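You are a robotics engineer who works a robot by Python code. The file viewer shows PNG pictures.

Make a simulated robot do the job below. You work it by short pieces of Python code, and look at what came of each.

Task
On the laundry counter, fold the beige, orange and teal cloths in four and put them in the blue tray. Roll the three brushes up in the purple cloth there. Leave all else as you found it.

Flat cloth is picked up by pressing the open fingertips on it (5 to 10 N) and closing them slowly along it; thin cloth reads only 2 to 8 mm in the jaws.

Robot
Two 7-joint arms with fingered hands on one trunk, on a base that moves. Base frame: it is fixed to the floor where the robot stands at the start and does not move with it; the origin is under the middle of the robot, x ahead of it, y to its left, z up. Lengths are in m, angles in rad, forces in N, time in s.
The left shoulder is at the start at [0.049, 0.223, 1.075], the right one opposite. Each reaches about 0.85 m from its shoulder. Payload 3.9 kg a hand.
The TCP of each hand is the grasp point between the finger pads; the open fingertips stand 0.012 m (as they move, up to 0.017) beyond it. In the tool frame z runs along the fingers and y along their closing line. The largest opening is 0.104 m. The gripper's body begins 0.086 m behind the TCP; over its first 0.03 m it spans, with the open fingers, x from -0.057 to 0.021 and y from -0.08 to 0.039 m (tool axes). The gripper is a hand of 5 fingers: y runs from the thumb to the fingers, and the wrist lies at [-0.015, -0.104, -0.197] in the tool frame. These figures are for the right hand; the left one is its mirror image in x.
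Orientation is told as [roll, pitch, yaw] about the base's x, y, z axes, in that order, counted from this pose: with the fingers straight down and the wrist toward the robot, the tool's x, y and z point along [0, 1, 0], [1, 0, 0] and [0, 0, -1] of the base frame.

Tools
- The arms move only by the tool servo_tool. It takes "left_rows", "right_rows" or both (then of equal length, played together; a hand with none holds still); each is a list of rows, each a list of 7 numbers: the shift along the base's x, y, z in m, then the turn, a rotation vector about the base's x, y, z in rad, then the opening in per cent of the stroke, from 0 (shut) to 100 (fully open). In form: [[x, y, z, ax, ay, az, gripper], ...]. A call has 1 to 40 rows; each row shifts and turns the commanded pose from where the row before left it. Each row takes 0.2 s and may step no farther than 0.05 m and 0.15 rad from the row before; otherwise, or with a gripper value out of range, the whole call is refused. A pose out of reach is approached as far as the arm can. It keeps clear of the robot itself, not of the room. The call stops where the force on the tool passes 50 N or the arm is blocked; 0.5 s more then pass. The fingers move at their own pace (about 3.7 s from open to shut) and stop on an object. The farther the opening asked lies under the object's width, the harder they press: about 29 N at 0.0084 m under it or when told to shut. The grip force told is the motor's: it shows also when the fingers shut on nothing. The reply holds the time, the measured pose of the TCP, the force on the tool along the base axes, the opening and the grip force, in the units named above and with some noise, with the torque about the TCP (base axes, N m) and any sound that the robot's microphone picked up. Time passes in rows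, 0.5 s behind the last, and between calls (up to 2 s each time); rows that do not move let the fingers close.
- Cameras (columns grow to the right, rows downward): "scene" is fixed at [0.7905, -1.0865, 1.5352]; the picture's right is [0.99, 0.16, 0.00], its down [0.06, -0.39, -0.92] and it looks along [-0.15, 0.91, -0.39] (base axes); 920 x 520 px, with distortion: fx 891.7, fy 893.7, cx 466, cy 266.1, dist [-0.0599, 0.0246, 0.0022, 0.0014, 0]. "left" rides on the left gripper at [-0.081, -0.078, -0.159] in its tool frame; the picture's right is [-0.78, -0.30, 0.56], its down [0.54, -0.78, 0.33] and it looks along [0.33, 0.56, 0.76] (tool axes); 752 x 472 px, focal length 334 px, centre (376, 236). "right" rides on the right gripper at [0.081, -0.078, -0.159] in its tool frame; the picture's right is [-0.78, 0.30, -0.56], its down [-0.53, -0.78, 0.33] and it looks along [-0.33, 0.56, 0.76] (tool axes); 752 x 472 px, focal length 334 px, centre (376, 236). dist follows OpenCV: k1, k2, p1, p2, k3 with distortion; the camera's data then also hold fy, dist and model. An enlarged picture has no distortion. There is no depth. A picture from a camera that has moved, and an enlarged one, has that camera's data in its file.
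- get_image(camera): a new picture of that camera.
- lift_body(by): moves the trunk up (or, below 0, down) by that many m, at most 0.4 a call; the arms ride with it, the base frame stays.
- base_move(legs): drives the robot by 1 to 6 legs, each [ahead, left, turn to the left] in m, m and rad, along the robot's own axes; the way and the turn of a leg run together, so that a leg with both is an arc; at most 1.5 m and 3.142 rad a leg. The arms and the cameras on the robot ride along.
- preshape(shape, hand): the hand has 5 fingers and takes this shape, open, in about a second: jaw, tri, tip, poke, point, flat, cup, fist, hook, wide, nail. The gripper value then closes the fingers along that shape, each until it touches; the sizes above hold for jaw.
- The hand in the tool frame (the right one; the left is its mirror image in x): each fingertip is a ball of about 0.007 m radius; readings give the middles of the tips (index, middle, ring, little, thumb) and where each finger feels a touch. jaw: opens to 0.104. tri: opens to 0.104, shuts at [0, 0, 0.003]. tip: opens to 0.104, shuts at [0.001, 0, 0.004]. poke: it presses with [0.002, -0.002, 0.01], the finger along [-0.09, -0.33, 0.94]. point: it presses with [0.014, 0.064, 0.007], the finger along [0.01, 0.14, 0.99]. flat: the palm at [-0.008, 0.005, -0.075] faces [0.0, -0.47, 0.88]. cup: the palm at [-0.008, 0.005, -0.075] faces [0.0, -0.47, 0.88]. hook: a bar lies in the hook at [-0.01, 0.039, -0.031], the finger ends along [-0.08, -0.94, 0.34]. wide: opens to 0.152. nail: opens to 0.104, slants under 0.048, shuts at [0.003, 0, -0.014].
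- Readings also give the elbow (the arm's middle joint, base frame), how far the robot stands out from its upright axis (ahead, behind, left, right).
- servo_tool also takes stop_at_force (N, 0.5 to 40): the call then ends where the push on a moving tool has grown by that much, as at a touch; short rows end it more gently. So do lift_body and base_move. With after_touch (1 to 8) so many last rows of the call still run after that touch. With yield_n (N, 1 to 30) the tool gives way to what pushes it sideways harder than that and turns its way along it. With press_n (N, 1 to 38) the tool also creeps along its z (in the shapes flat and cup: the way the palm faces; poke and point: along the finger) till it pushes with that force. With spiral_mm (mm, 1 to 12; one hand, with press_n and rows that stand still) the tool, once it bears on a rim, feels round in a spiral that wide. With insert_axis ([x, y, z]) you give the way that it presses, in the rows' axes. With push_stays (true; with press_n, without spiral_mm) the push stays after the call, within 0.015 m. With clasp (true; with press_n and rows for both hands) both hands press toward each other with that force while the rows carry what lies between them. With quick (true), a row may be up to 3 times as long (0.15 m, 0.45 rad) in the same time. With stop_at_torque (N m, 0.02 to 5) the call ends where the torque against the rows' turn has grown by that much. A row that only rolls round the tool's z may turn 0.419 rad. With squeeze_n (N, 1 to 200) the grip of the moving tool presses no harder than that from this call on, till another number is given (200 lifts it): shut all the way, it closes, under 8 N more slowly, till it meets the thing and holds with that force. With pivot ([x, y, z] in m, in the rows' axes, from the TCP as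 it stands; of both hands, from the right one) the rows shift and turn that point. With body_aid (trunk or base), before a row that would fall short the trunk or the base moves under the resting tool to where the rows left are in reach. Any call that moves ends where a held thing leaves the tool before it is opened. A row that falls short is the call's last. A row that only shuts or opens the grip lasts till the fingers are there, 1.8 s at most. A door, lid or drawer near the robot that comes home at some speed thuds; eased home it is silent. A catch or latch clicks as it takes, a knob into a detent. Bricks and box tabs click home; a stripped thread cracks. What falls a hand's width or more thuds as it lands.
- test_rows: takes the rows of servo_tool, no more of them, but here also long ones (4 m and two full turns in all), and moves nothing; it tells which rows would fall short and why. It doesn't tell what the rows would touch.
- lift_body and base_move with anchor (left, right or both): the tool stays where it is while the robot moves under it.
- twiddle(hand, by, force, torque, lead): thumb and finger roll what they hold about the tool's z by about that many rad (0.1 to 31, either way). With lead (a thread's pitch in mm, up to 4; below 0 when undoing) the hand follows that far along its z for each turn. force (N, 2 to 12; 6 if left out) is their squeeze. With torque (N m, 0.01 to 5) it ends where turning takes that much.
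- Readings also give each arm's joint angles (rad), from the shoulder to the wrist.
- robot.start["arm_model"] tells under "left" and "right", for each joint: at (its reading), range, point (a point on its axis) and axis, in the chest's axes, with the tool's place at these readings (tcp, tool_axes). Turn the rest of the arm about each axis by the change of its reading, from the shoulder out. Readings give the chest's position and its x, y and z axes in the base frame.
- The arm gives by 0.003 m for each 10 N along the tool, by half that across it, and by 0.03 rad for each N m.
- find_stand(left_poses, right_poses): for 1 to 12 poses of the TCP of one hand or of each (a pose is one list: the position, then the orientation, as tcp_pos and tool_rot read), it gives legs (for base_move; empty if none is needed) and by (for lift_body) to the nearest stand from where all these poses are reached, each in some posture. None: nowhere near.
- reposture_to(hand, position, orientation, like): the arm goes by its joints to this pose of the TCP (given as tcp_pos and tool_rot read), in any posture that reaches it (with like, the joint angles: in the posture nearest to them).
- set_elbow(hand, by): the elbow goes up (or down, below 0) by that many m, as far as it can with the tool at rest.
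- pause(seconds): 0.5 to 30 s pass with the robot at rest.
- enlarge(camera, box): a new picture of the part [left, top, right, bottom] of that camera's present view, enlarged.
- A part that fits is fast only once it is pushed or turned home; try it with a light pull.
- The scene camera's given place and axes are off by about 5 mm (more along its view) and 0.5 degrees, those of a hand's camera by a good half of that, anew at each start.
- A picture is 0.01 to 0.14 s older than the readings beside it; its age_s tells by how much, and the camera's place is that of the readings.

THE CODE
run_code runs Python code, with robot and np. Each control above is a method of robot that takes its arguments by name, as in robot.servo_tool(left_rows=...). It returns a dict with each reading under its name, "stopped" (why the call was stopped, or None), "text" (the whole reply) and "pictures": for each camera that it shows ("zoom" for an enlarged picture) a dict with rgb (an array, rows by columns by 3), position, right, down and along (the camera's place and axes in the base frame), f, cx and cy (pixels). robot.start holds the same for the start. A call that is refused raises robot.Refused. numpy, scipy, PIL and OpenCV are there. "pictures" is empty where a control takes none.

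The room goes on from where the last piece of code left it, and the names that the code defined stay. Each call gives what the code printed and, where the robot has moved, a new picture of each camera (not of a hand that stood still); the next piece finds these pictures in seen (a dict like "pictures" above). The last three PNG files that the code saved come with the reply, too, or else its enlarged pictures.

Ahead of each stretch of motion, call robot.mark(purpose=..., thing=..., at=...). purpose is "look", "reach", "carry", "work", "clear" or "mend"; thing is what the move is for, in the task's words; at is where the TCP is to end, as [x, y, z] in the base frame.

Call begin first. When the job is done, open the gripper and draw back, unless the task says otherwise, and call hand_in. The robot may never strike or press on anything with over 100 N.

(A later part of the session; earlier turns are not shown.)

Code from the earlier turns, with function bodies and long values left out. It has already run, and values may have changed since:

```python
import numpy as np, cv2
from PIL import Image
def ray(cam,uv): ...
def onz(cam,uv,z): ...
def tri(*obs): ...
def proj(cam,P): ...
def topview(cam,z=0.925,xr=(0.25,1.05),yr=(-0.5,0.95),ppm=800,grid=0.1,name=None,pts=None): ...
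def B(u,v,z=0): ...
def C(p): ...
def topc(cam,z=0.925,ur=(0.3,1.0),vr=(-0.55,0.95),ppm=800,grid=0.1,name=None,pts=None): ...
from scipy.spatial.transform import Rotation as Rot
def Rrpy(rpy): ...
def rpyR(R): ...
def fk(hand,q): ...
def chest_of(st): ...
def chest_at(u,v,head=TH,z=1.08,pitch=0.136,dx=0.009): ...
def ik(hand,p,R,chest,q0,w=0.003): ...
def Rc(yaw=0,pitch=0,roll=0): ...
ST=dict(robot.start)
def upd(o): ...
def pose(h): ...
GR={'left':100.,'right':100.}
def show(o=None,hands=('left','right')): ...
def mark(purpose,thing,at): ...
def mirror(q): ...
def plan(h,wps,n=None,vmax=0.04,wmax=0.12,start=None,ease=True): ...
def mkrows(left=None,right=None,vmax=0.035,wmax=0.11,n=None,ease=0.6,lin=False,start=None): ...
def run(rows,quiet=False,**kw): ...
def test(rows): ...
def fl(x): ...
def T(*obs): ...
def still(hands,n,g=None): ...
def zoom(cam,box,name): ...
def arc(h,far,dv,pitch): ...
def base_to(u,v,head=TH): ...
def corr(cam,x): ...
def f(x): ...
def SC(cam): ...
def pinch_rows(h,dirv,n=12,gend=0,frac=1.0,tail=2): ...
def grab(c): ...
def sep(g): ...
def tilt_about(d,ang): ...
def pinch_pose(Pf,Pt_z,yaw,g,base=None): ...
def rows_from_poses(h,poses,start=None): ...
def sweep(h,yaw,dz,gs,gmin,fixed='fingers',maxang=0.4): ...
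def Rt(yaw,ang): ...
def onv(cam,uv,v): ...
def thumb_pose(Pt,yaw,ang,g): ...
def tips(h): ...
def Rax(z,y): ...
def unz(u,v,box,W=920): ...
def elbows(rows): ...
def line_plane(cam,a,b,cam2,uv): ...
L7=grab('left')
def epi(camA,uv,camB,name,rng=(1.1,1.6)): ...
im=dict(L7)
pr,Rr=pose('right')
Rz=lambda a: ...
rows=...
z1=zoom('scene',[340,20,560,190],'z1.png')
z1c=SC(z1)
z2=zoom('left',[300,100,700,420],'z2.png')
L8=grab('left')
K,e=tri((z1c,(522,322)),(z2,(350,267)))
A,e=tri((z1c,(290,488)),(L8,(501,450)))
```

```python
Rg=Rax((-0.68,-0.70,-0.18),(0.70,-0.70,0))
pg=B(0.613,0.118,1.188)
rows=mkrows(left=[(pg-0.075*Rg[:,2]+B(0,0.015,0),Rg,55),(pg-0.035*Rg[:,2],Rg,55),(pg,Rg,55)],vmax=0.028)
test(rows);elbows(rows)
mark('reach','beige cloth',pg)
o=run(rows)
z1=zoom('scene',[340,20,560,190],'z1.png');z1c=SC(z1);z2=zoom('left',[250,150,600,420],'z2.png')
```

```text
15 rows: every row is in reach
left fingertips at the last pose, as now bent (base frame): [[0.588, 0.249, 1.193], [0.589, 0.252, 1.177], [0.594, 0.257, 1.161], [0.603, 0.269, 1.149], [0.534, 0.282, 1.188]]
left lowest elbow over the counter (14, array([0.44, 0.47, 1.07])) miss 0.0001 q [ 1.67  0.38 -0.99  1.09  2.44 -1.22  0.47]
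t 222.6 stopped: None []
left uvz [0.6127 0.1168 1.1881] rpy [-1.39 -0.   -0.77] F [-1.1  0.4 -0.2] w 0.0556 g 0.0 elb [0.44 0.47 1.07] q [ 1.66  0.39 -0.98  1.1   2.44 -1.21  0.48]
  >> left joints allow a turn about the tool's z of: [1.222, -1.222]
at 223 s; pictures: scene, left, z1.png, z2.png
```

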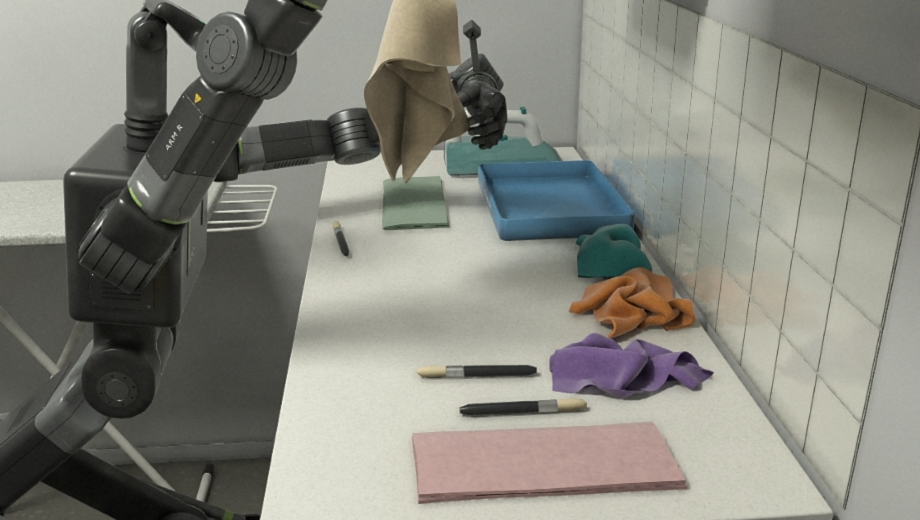

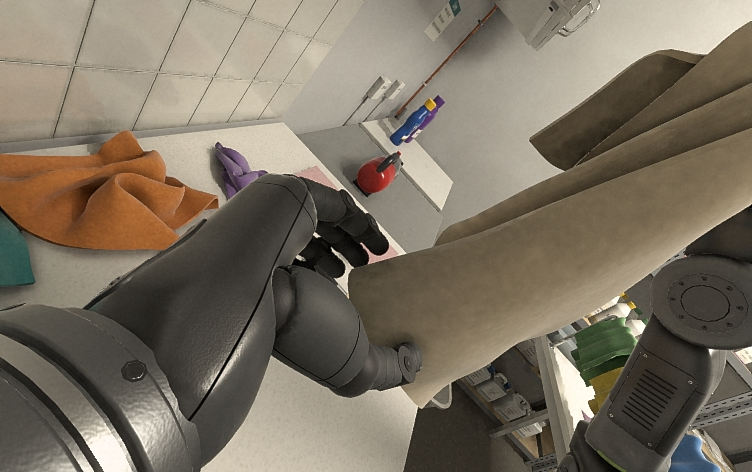

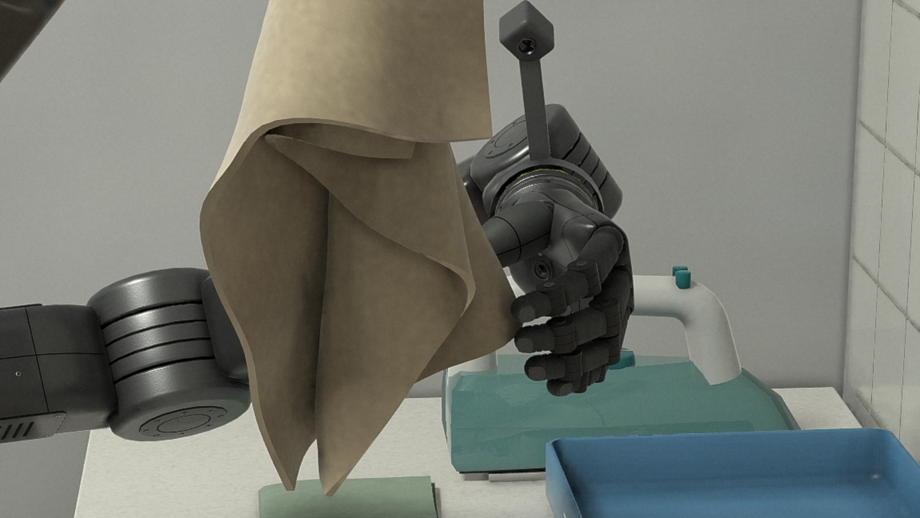

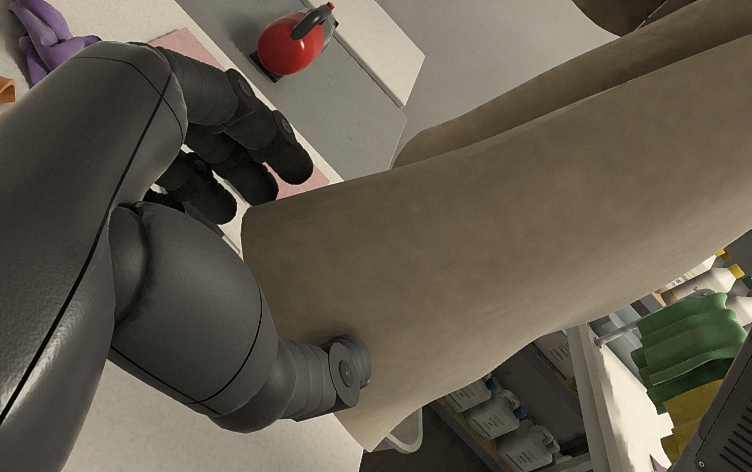

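```python
Rg2=Rz(-0.25)@Rg
rows=mkrows(left=[(B(0.612,0.120,1.188),Rg2,50)],n=3)
rows['left_rows']+=[[0,0,0,0,0,0,g] for g in (42,34,26,18,10,3,0,0)]
test(rows)
o=run(rows,squeeze_n=20)
z1=zoom('scene',[340,20,560,190],'z1.png');z1c=SC(z1);z2=zoom('left',[250,150,600,420],'z2.png')
```

```text
11 rows: every row is in reach
left fingertips at the last pose, as now bent (base frame): [[0.584, 0.243, 1.193], [0.586, 0.246, 1.177], [0.591, 0.25, 1.161], [0.603, 0.26, 1.149], [0.534, 0.294, 1.187]]
t 227.1 stopped: None []
left uvz [0.6117 0.1204 1.1882] rpy [-1.39 -0.   -1.02] F [-1.1  0.2 -0.5] w 0.0072 g 19.8 elb [0.46 0.4  1.1 ] q [ 1.74  0.17 -0.91  0.67  2.47 -1.61  0.3 ]
  >> left_mean force: [-1.15, -0.14, -0.06] | right_mean force: [-0.11, 0.66, -0.65] | left joints allow a turn about the tool's z of: [0.698, -0.698]
at 228 s; pictures: scene, left, z1.png, z2.png
```

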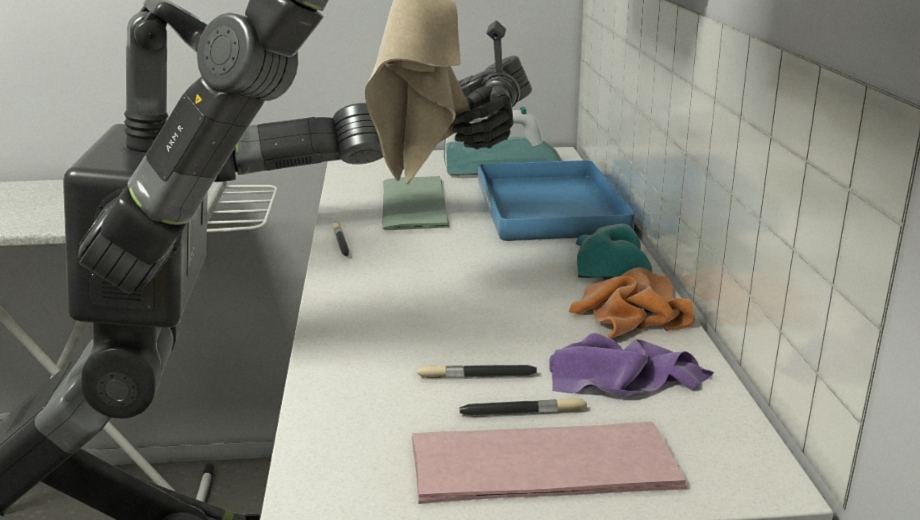

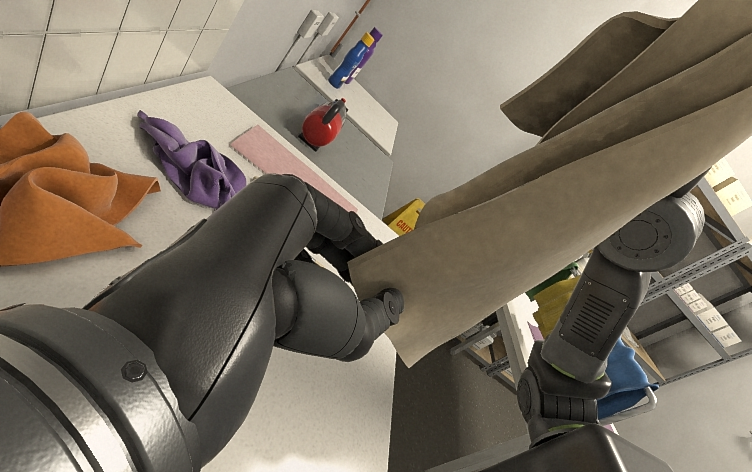

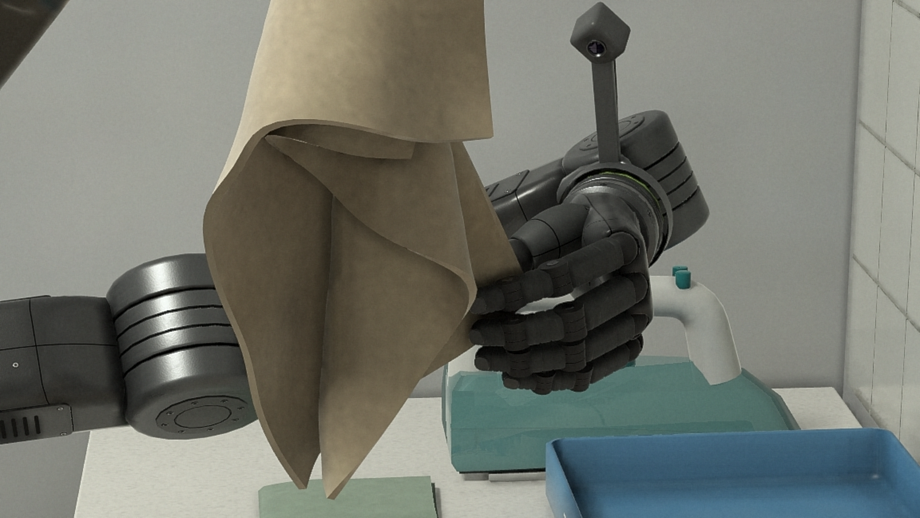

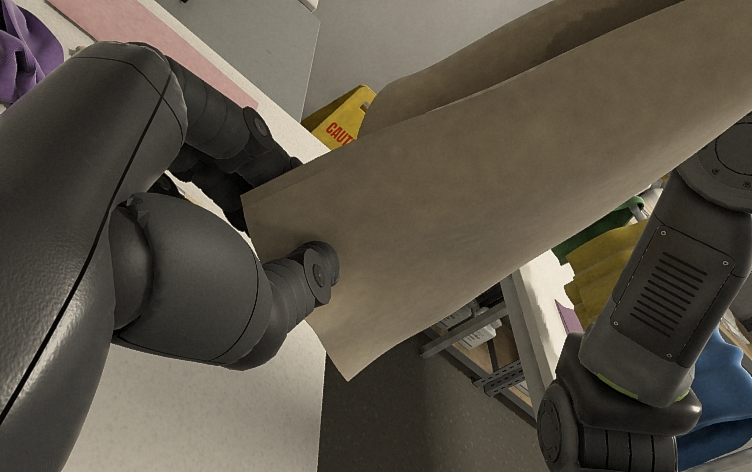

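```python
RLc=Rax((0.3,-0.42,-0.86),(1,0,0.3));RRc=Rax((0.3,0.42,-0.86),(1,0,0.3))
wl=[(B(0.63,0.185,1.185),Rax((-0.25,-0.88,-0.35),(0.9,-0.3,0))),(B(0.69,0.205,1.14),RLc)]
wr=[(B(0.61,-0.035,1.345),Rax((0.15,0.55,-0.82),(1,0.2,0.2))),(B(0.69,-0.092,1.14),RRc)]
rows=mkrows(left=wl,right=wr,vmax=0.03)
A=np.cumsum(np.array(rows['left_rows'])[:,:3],0)+pose('left')[0];Bq=np.cumsum(np.array(rows['right_rows'])[:,:3],0)+pose('right')[0]
print(np.round(np.linalg.norm(A-Bq,axis=1),3))
test(rows);elbows(rows)
mark('carry','beige cloth',B(0.69,0.205,1.14))
o=run(rows)
o=upd(robot.pause(seconds=1.0))
z1=zoom('scene',[400,100,640,300],'z1.png')
```

```text
[0.278 0.277 0.276 0.275 0.274 0.274 0.274 0.273 0.272 0.273 0.275 0.277
 0.281 0.285 0.288 0.292 0.295 0.297]
18 rows: every row is in reach
left fingertips at the last pose, as now bent (base frame): [[0.631, 0.37, 1.142], [0.628, 0.385, 1.136], [0.618, 0.4, 1.131], [0.614, 0.418, 1.137], [0.613, 0.37, 1.138]]
right fingertips at the last pose, as now bent (base frame): [[0.698, 0.097, 1.142], [0.701, 0.08, 1.134], [0.704, 0.064, 1.129], [0.708, 0.047, 1.134], [0.684, 0.088, 1.136]]
left lowest elbow over the counter (4, array([0.43, 0.51, 1.07])) miss 0.0 q [ 2.03  0.65 -1.4   1.69  1.18 -1.1   1.26]
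right lowest elbow over the counter (17, array([ 0.36, -0.33,  1.07])) miss 0.0001 q [ 1.62  0.89 -0.79  1.67  1.24 -1.28  0.78]
t 231.8 stopped: None []
left uvz [0.6894 0.2051 1.1399] rpy [-0.43 -0.33  0.01] F [-0.8  0.   0.5] w 0.0064 g 19.3 elb [0.39 0.55 1.17] q [ 2.06  0.65 -1.43  1.68  1.2  -1.08  1.26]
right uvz [ 0.6887 -0.0921  1.1391] rpy [ 0.44 -0.32 -0.01] F [-0.3  0.5 -0.1] w 0.0034 g 20.1 elb [ 0.35 -0.33  1.07] q [ 1.62  0.89 -0.78  1.66  1.24 -1.29  0.77]
  >> left joints allow a turn about the tool's z of: [2.269, -2.094] | right joints allow a turn about the tool's z of: [2.269, -1.92]
at 234 s; pictures: scene, right, left, z1.png
```

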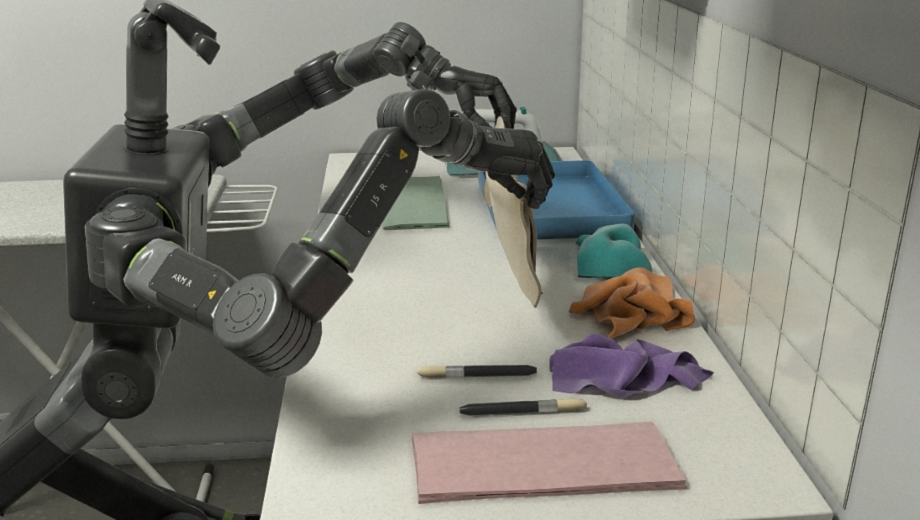

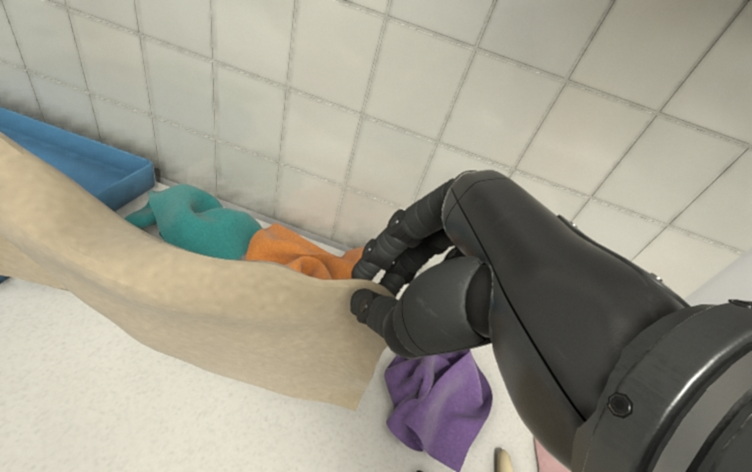

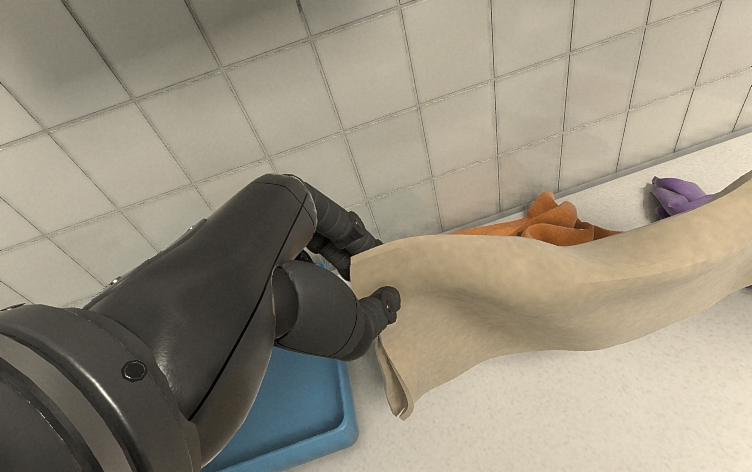

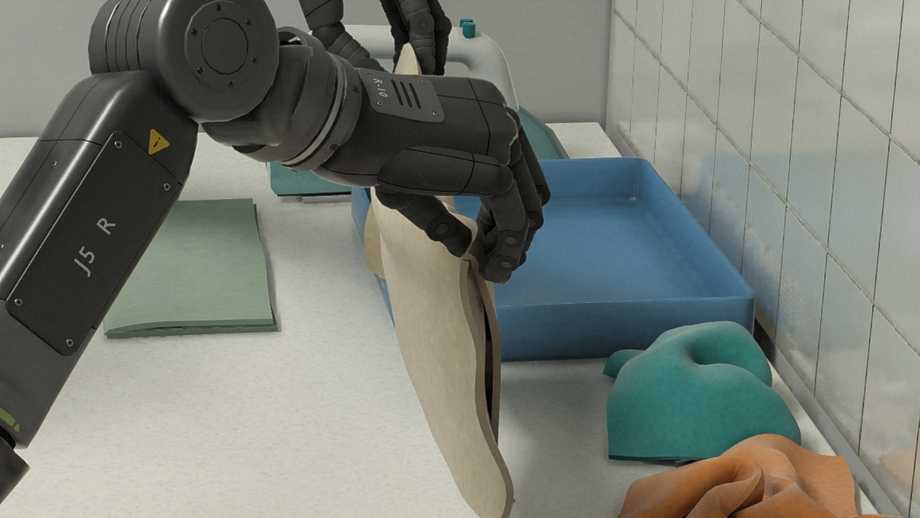

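```python
RLe=Rax((0.2,-0.3,-0.93),(1,0,0.2));RRe=Rax((0.2,0.3,-0.93),(1,0,0.2))
def both(pts,vl,vr,Rls,Rrs):
    return [(B(u,vl,z),Rl) for (u,z),Rl in zip(pts,Rls)],[(B(u,vr,z),Rr) for (u,z),Rr in zip(pts,Rrs)]
pts=[(0.70,1.085),(0.655,1.055),(0.57,1.0),(0.505,0.945)]
wl,wr=both(pts,0.21,-0.098,[RLc,RLc,RLe,RLe],[RRc,RRc,RRe,RRe])
rows=mkrows(left=wl,right=wr,vmax=0.022)
test(rows);elbows(rows)
mark('carry','beige cloth',wl[-1][0])
o=run(rows)
z1=zoom('scene',[340,220,600,380],'z1.png')
```

```text
16 rows: every row is in reach
left fingertips at the last pose, as now bent (base frame): [[0.451, 0.329, 0.945], [0.448, 0.344, 0.94], [0.436, 0.359, 0.938], [0.431, 0.376, 0.946], [0.434, 0.33, 0.945]]
right fingertips at the last pose, as now bent (base frame): [[0.522, 0.046, 0.946], [0.524, 0.028, 0.941], [0.526, 0.011, 0.938], [0.53, -0.005, 0.946], [0.508, 0.037, 0.943]]
left lowest elbow over the counter (15, array([0.37, 0.59, 1.11])) miss 0.0 q [ 1.85  0.82 -1.59  2.48  0.8  -1.38  1.83]
right lowest elbow over the counter (6, array([ 0.3 , -0.37,  1.03])) miss 0.0 q [ 1.14  1.48 -0.85  2.48  1.04 -1.02  1.21]
t 238.0 stopped: None []
left uvz [0.5049 0.2103 0.9459] rpy [-0.3  -0.21  0.01] F [-0.3 -0.4  0.5] w 0.0062 g 19.9 elb [0.37 0.59 1.11] q [ 1.86  0.82 -1.59  2.47  0.8  -1.38  1.83]
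right uvz [ 0.5056 -0.0955  0.9457] rpy [ 0.31 -0.21 -0.  ] F [-0.2  0.1  0.8] w 0.0034 g 20.0 elb [ 0.19 -0.41  1.06] q [ 1.12  1.46 -0.82  2.47  1.03 -1.04  1.21]
  >> left joints allow a turn about the tool's z of: [0.873, -1.222] | right joints allow a turn about the tool's z of: [1.745, -4.014]
at 238 s; pictures: scene, right, left, z1.png
```

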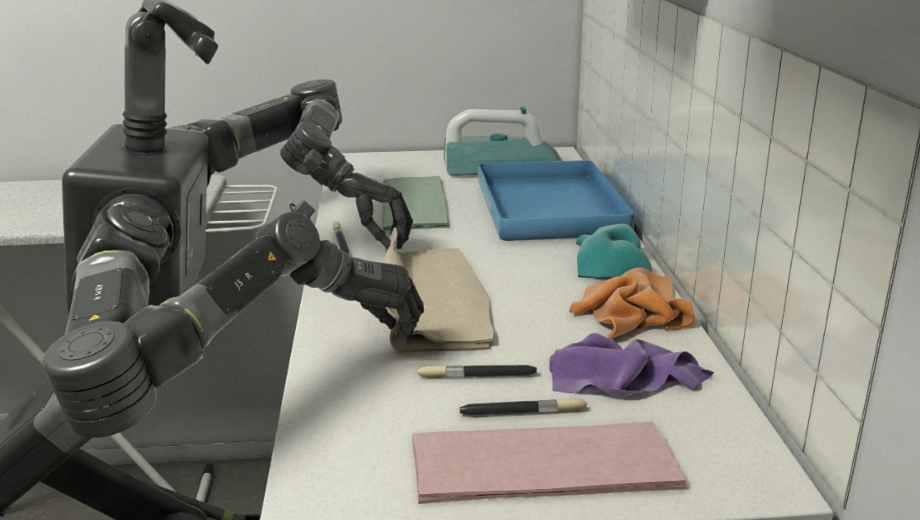

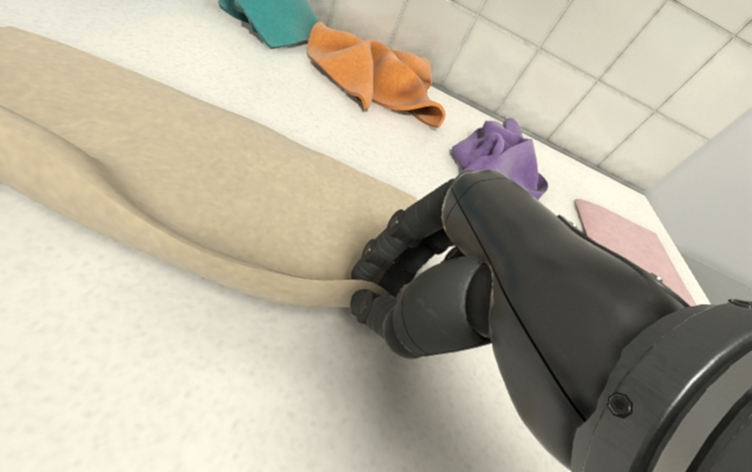

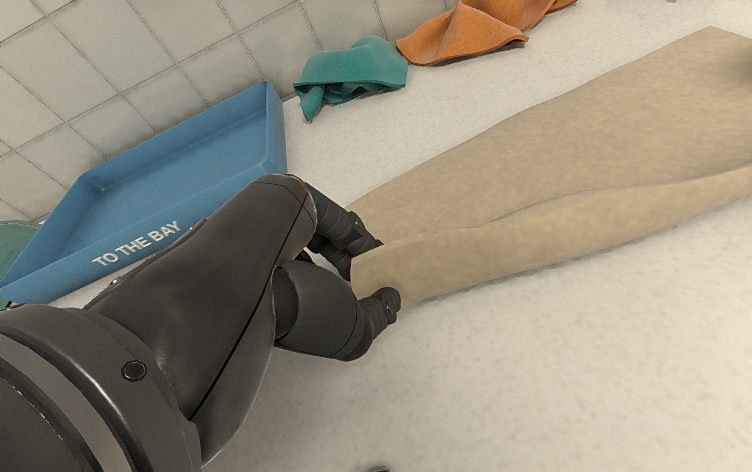

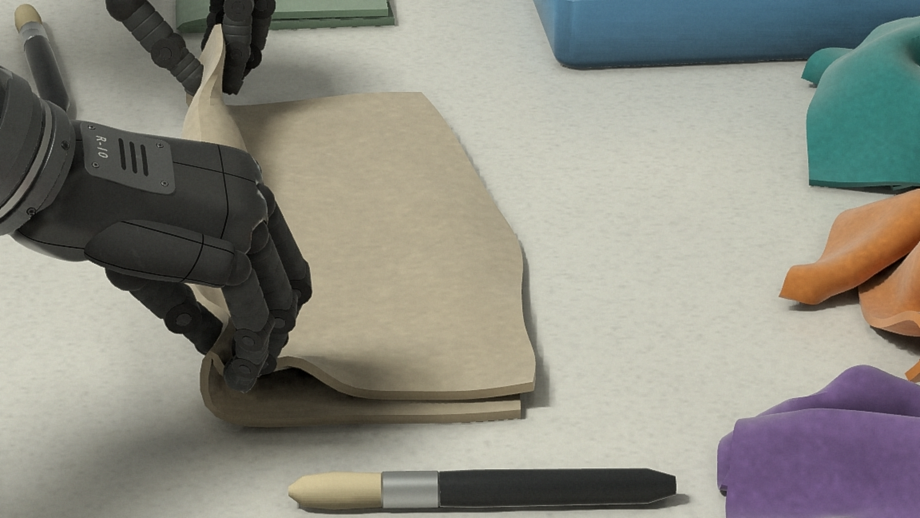

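```python
show()
sc=grab('scene');L=grab('left');Rr_=grab('right')
Image.fromarray(sc['rgb']).save('s.png')
Image.fromarray(np.hstack([L['rgb'],Rr_['rgb']])).save('h.png')
z=zoom('scene',[200,150,700,433],'z.png')
```

```text
(cam, z=0.925, ur=(0.3, 1.0), vr=(-0.55, 0.95), ppm=800, grid=0.1, name=None, pts=None)
left uvz [0.5049 0.2103 0.9459] rpy [-0.3  -0.21  0.01] F [-0.3 -0.4  0.5] w 0.0062 g 19.9 elb [0.37 0.59 1.11] q [ 1.86  0.82 -1.59  2.47  0.8  -1.38  1.83]
right uvz [ 0.5056 -0.0955  0.9457] rpy [ 0.31 -0.21 -0.  ] F [-0.2  0.1  0.8] w 0.0034 g 20.0 elb [ 0.19 -0.41  1.06] q [ 1.12  1.46 -0.82  2.47  1.03 -1.04  1.21]
at 238 s; pictures: s.png, h.png, z.png
```

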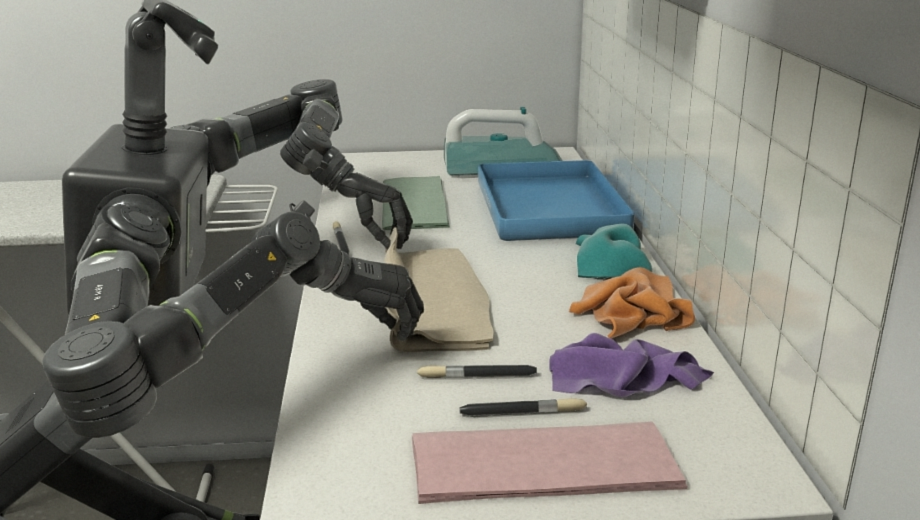

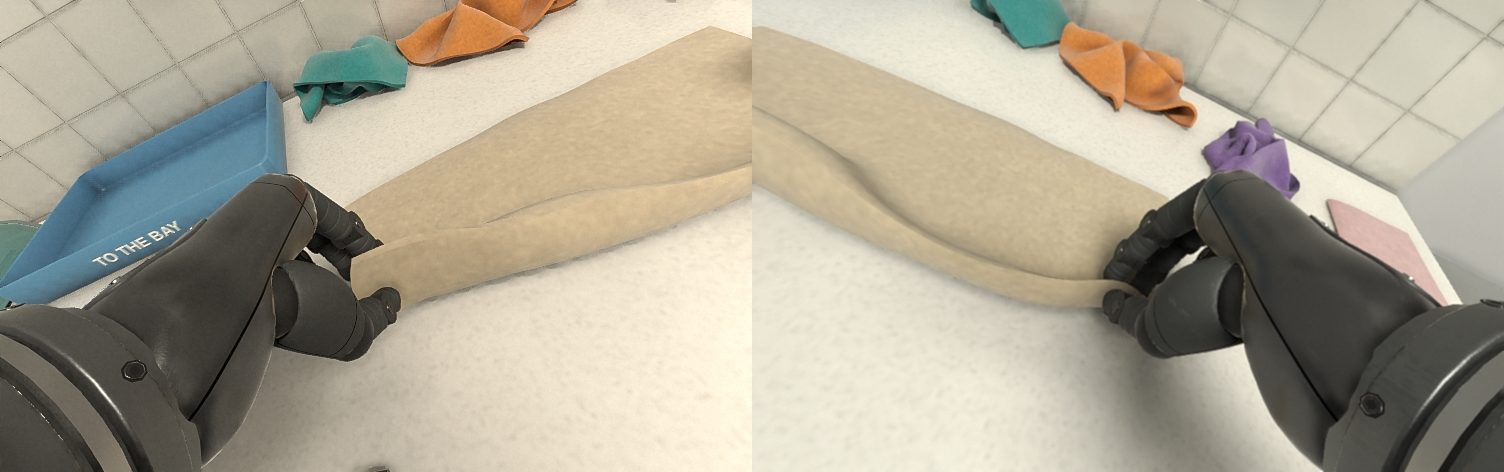

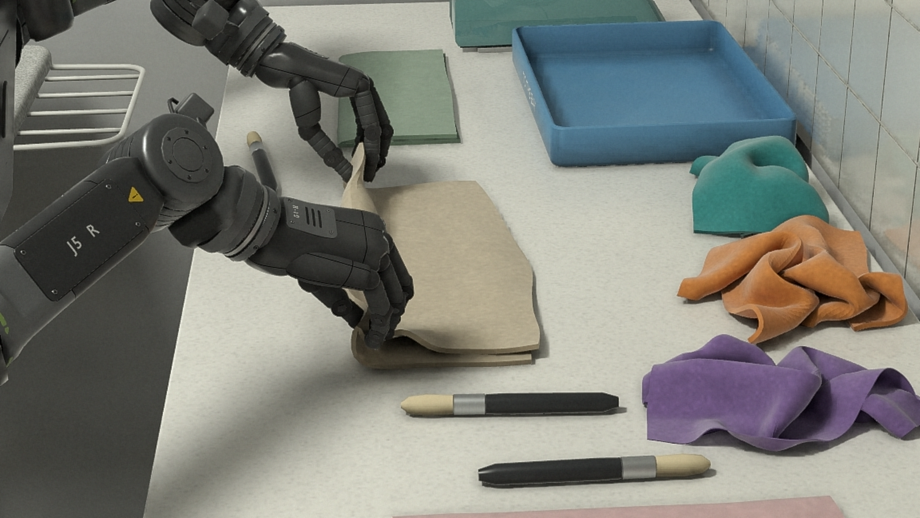

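```python
pl,Rl=pose('left');pr,Rr0=pose('right')
Lw=[(pl+B(0.0,0,0.012),Rl,0),(B(0.515,0.195,1.0),Rc(-0.7,-0.5,0),0),(B(0.55,0.15,1.09),Rc(-np.pi/2,-1.0,0),0)]
Rw=[(pr+B(0.0,0,0.03),Rr0,35),(B(0.53,-0.085,1.04),Rc(0.4,-0.2,0.2),55),(B(0.63,-0.02,1.10),Rc(1.2,-0.1,0.0),70)]
rows=mkrows(left=Lw,right=Rw,vmax=0.025)
test(rows);elbows(rows)
# later poses
for z_ch in (1.08,1.16):
    ch=chest_at(0.084,0.25,z=z_ch)
    for name,h,p,R in [('L top','left',B(0.885,0.47,1.25),Rc(-np.pi/2,-1.4)),('L mid','left',B(0.73,0.47,1.08),Rc(-np.pi/2,-1.0)),('L end','left',B(0.885,0.47,0.95),Rc(-np.pi/2,-0.8)),
                   ('R top','right',B(0.885,0.335,1.25),Rz(0.5)@Rc(0,-1.0)),('R mid','right',B(0.73,0.335,1.08),Rz(0.5)@Rc(0,-0.6)),('R end','right',B(0.885,0.335,0.95),Rz(0.5)@Rc(0,-0.55))]:
        q,e,el=ik(h,p,R,ch,ST[h+'_joint angles'])
        print(z_ch,name,round(e,4),np.round(q,2),np.round(C(el),2))
```

```text
21 rows: every row is in reach
left fingertips at the last pose, as now bent (base frame): [[0.5, 0.271, 1.083], [0.508, 0.274, 1.096], [0.511, 0.283, 1.113], [0.508, 0.28, 1.132], [0.494, 0.287, 1.089]]
right fingertips at the last pose, as now bent (base frame): [[0.609, 0.152, 1.096], [0.626, 0.147, 1.098], [0.643, 0.142, 1.103], [0.655, 0.141, 1.116], [0.613, 0.135, 1.098]]
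left lowest elbow over the counter (0, array([0.37, 0.59, 1.11])) miss 0.0 q [ 2.36  0.68 -1.76  2.24  1.06 -0.78  0.06]
right lowest elbow over the counter (12, array([ 0.3 , -0.37,  1.05])) miss 0.0 q [ 1.73  0.63 -0.85  1.42  1.66 -1.64 -0.39]
1.08 L top 0.0008 [ 1.86  0.38 -0.75  0.64  1.6  -0.91 -2.05] [0.44 0.58 1.14]
1.08 L mid 0.0004 [ 1.62  0.92 -1.05  1.6   1.61 -0.91 -1.29] [0.34 0.72 1.07]
1.08 L end 0.0015 [ 1.85  0.28 -2.27  0.33 -0.03  0.93  0.93] [0.45 0.55 1.11]
1.08 R top 0.0011 [ 1.93 -0.13 -1.04  0.42  1.08 -0.33  0.11] [0.44 0.09 1.16]
1.08 R mid 0.0001 [ 1.68  0.24 -1.18  1.51  0.65 -1.01  0.84] [ 0.46 -0.03  1.07]
1.08 R end 0.0009 [ 1.59 -0.15 -1.1   0.43  1.02 -0.46  0.07] [0.45 0.09 1.05]
1.16 L top 0.0003 [ 2.12  0.57 -1.98  0.88 -0.14  0.45  0.62] [0.4  0.63 1.26]
1.16 L mid 0.0005 [ 1.51  0.98 -1.16  1.67  1.59 -0.71 -1.32] [0.33 0.74 1.12]
1.16 L end 0.002 [ 1.7   0.26 -2.23  0.27  0.02  0.88  0.81] [0.45 0.54 1.14]
1.16 R top 0.0003 [ 1.78 -0.   -1.2   0.7   0.62 -0.28  0.67] [0.46 0.05 1.19]
1.16 R mid 0.0001 [ 1.51  0.26 -1.22  1.56  0.48 -0.95  0.91] [ 0.45 -0.04  1.1 ]
1.16 R end 0.0021 [ 1.48 -0.21 -1.06  0.29  1.09 -0.31 -0.13] [0.44 0.11 1.09]
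at 238 s; pictures: scene
```

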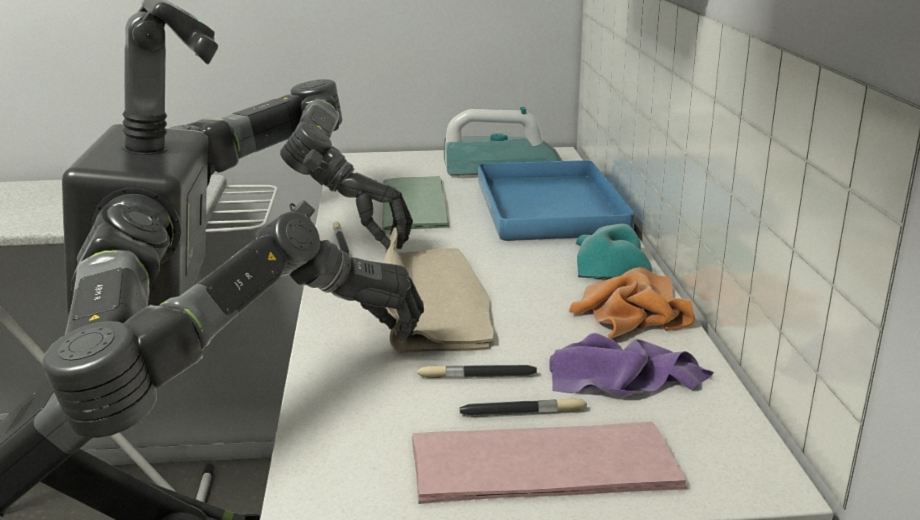

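```python
mark('work','beige cloth',B(0.55,0.15,1.09))
pre={'left_rows':[[0,0,0,0,0,0,0]]*2,'right_rows':[[0,0,0,0,0,0,22]]*2}
GR['right']=22
rows=mkrows(left=Lw,right=Rw,vmax=0.025)
rows={k:pre[k]+rows[k] for k in rows}
o=run(rows)
sc=grab('scene');L=grab('left');Rr_=grab('right')
Image.fromarray(np.hstack([L['rgb'],Rr_['rgb']])).save('h.png')
z=zoom('scene',[280,100,640,400],'z.png')
```

```text
t 243.9 stopped: None []
left uvz [0.5511 0.1506 1.0898] rpy [ 1.    0.01 -1.57] F [-0.   1.6  0.5] w 0.006 g 20.0 elb [0.34 0.55 1.24] q [ 2.36  0.68 -1.76  2.24  1.07 -0.78  0.06]
right uvz [ 0.6302 -0.0194  1.0996] rpy [-0.09 -0.04  1.2 ] F [-0.3 -0.  -0.2] w 0.0732 g 0.1 elb [ 0.41 -0.27  1.1 ] q [ 1.73  0.64 -0.86  1.43  1.67 -1.63 -0.38]
  >> left joints allow a turn about the tool's z of: [3.665, -1.571] | right joints allow a turn about the tool's z of: [3.316, -1.047]
at 246 s; pictures: scene, right, left, h.png, z.png
```

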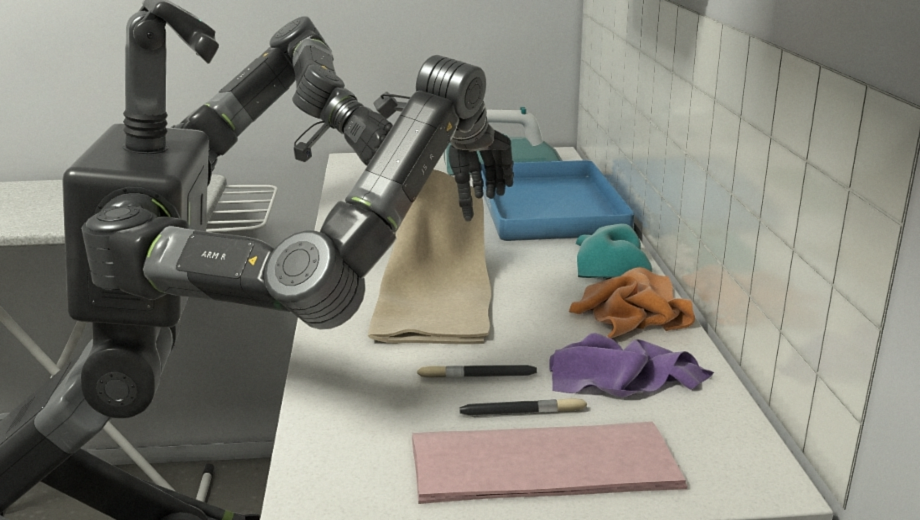

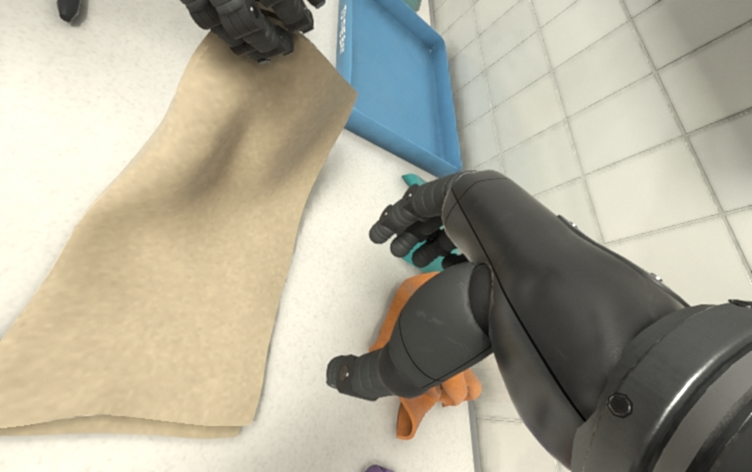

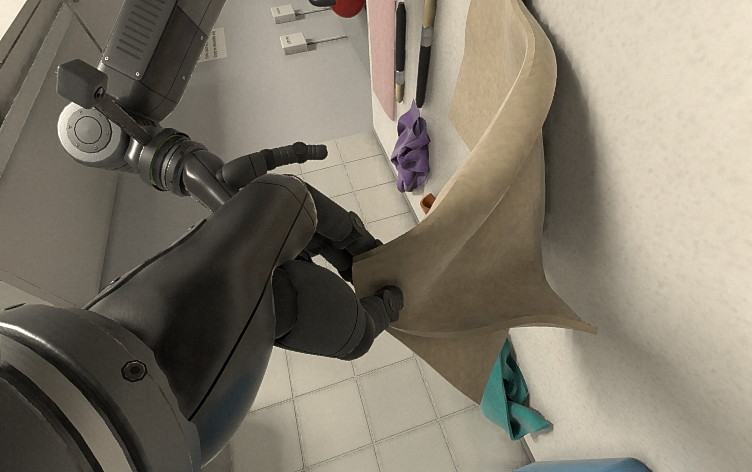

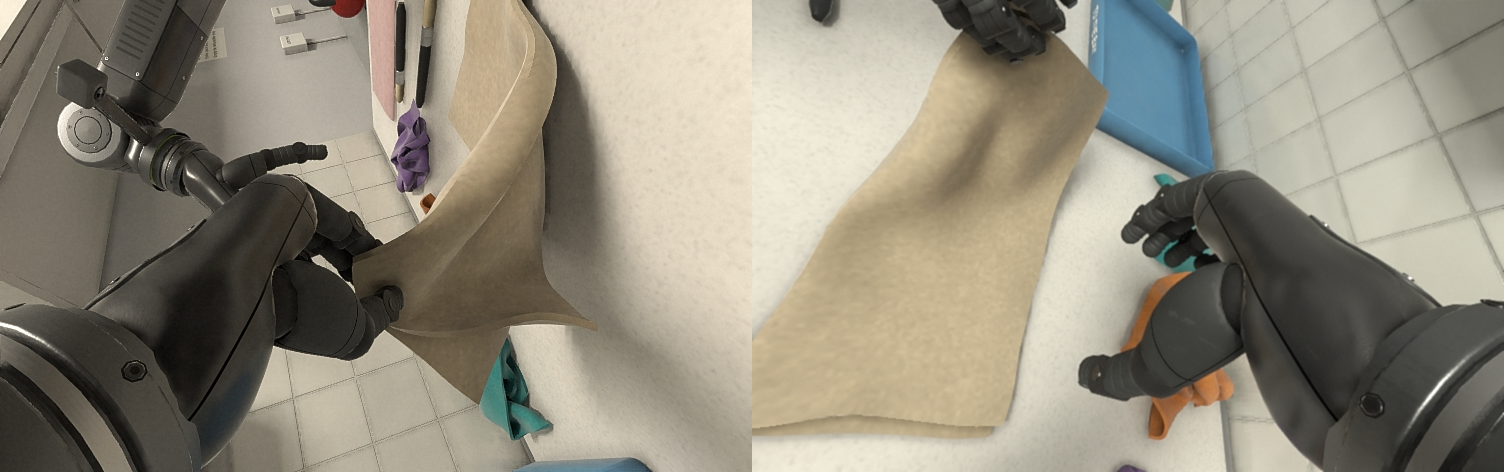

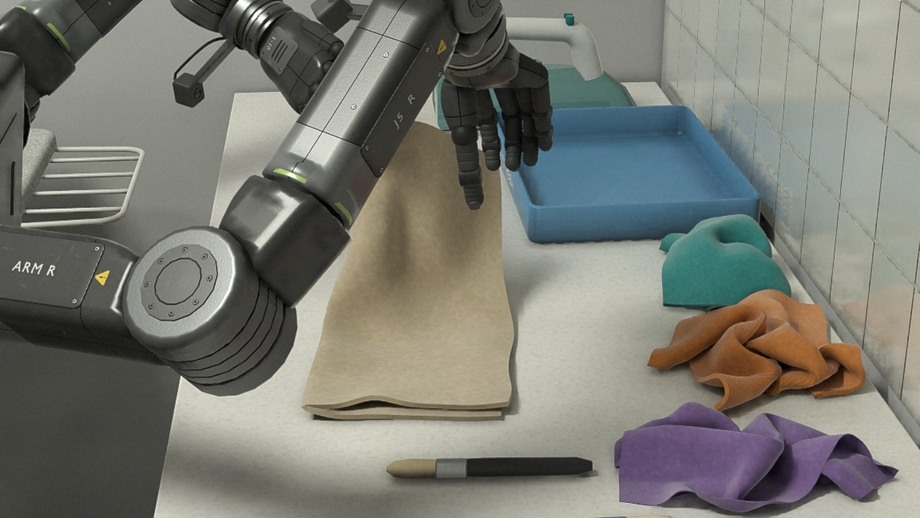

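```python
print('top corner',T((L,(478,402)),(Rr_,(356,94))))
for z_ in (0.93,0.95,0.97,0.99,1.01):
    p=onz(L,(597,331),z_);print(z_,np.round(C(p),3),np.round(np.linalg.norm(p-pose('left')[0]),3), proj(Rr_,p).round(0), proj(SC(sc),p).round(0))
zl=zoom('left',[330,180,650,440],'zl.png');zr=zoom('right',[160,0,440,200],'zr.png')
print(C(L['position']),C(Rr_['position']))
```

```text
top corner (array([0.6619, 0.2101, 1.0349]), [0.0019, 0.0019])
0.93 [0.636 0.194 0.93 ] 0.186 [285. 148.] [466. 253.]
0.95 [0.607 0.198 0.95 ] 0.158 [269. 126.] [449. 242.]
0.97 [0.577 0.202 0.97 ] 0.133 [250.  99.] [432. 231.]
0.99 [0.547 0.206 0.99 ] 0.114 [226.  67.] [414. 220.]
1.01 [0.518 0.21  1.01 ] 0.105 [198.  29.] [397. 209.]
[0.37366457 0.22946497 1.1074    ] [ 0.51082928 -0.06299127  1.2477    ]
at 246 s; pictures: zl.png, zr.png
```

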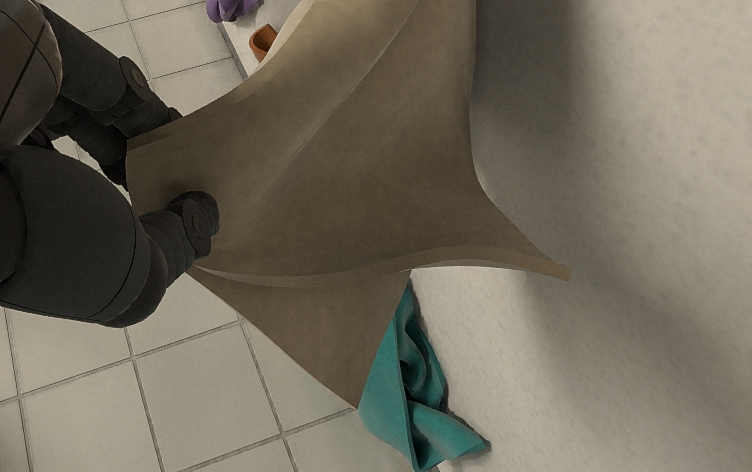

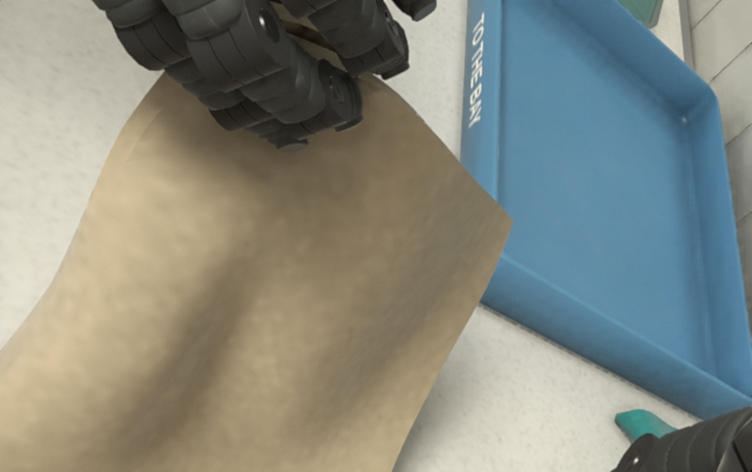

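```python
Lw=[(B(0.49,0.165,1.025),Rc(-np.pi/2,-0.95,0),0)]
Rw=[(B(0.63,0.14,1.10),Rc(1.45,0.0,0.0),80)]
rows=mkrows(left=Lw,right=Rw,vmax=0.022)
o=test(rows);elbows(rows)
if 'every row' in o['text']:
    mark('reach','beige cloth',B(0.63,0.14,1.10))
    o=run(rows)
    sc=grab('scene');L=grab('left');Rr_=grab('right')
    z=zoom('scene',[330,140,570,320],'z.png')
```

```text
9 rows: every row is in reach
left fingertips at the last pose, as now bent (base frame): [[0.437, 0.269, 1.018], [0.446, 0.273, 1.031], [0.449, 0.282, 1.047], [0.447, 0.28, 1.066], [0.43, 0.285, 1.022]]
right fingertips at the last pose, as now bent (base frame): [[0.562, 0.336, 1.096], [0.579, 0.338, 1.096], [0.596, 0.342, 1.1], [0.61, 0.344, 1.113], [0.58, 0.251, 1.097]]
left lowest elbow over the counter (7, array([0.35, 0.57, 1.21])) miss 0.004 q [ 2.27  0.73 -1.77  2.48  0.88 -0.89  0.27]
right lowest elbow over the counter (0, array([ 0.41, -0.26,  1.1 ])) miss 0.0 q [ 1.82  0.22 -0.94  1.11  1.69 -1.64 -0.47]
t 249.1 stopped: None []
left uvz [0.4898 0.1646 1.0249] rpy [ 0.95 -0.   -1.57] F [0.3 1.6 0.5] w 0.006 g 20.3 elb [0.35 0.57 1.21] q [ 2.26  0.73 -1.77  2.5   0.84 -0.92  0.31]
right uvz [0.6305 0.1408 1.0997] rpy [ 0.   -0.    1.45] F [-0.4  0.2 -0.3] w 0.0836 g 0.1 elb [ 0.45 -0.14  1.12] q [ 1.82  0.22 -0.94  1.1   1.7  -1.64 -0.47]
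  >> left joints allow a turn about the tool's z of: [4.014, 0.0] | right joints allow a turn about the tool's z of: [2.793, -0.698]
at 249 s; pictures: scene, right, left, z.png
```

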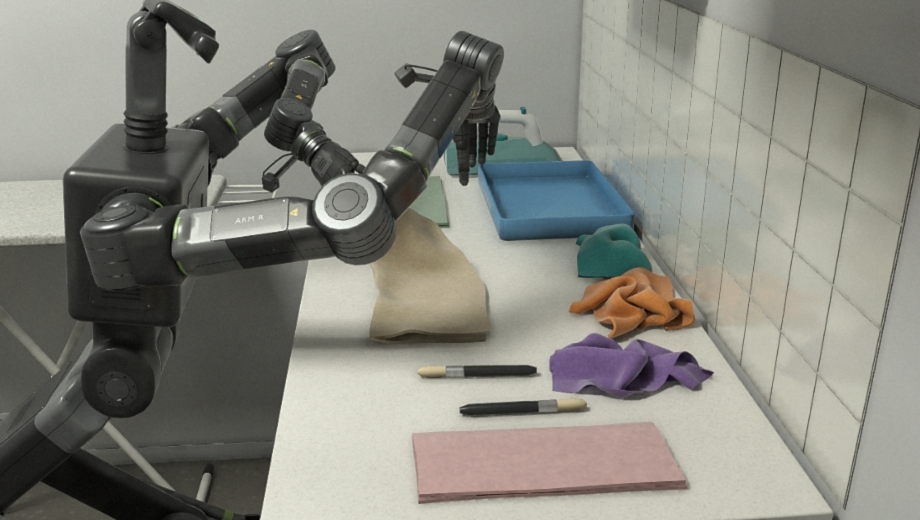

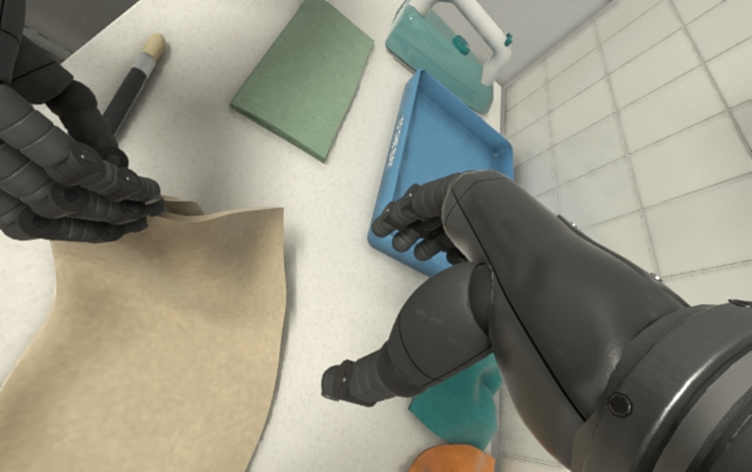

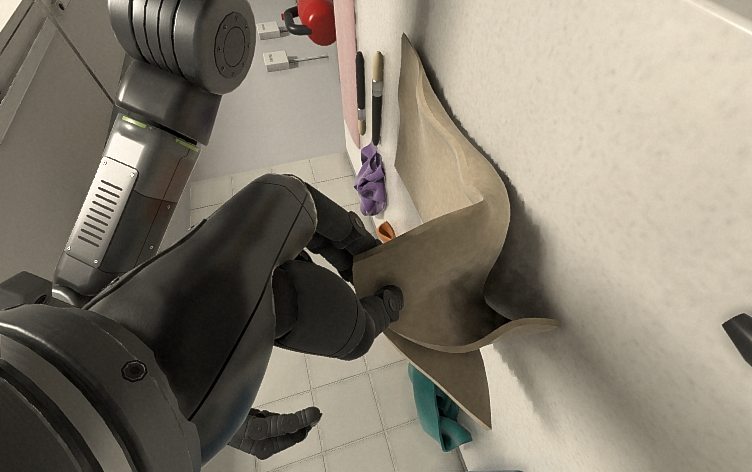

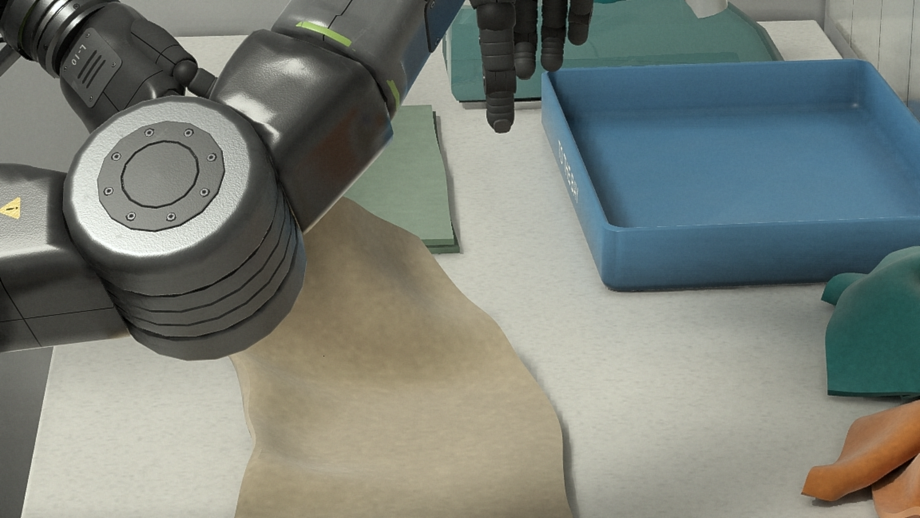

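```python
show()
sc=grab('scene');L=grab('left');Rr_=grab('right')
print('top corner',T((L,(491,429)),(Rr_,(283,208))))
for z_ in (0.915,0.925,0.935,0.95,0.97):
    p=onz(L,(559,324),z_);print(z_,np.round(C(p),3),np.round(np.linalg.norm(p-pose('left')[0]),3), proj(Rr_,p).round(0))
zl=zoom('left',[330,180,650,440],'zl.png');zr=zoom('right',[80,130,340,300],'zr.png')
```

```text
left uvz [0.4898 0.1646 1.0249] rpy [ 0.95 -0.   -1.57] F [0.3 1.6 0.5] w 0.006 g 20.3 elb [0.35 0.57 1.21] q [ 2.26  0.73 -1.77  2.5   0.84 -0.92  0.31]
right uvz [0.6305 0.1408 1.0997] rpy [ 0.   -0.    1.45] F [-0.4  0.2 -0.3] w 0.0836 g 0.1 elb [ 0.45 -0.14  1.12] q [ 1.82  0.22 -0.94  1.1   1.7  -1.64 -0.47]
top corner (array([0.5853, 0.2441, 0.9672]), [0.0021, 0.0021])
0.915 [0.522 0.202 0.915] 0.121 [188. 235.]
0.925 [0.507 0.205 0.925] 0.109 [174. 221.]
0.935 [0.491 0.208 0.935] 0.1 [158. 206.]
0.95 [0.468 0.213 0.95 ] 0.092 [133. 182.]
0.97 [0.437 0.219 0.97 ] 0.093 [ 93. 144.]
at 249 s; pictures: zl.png, zr.png
```

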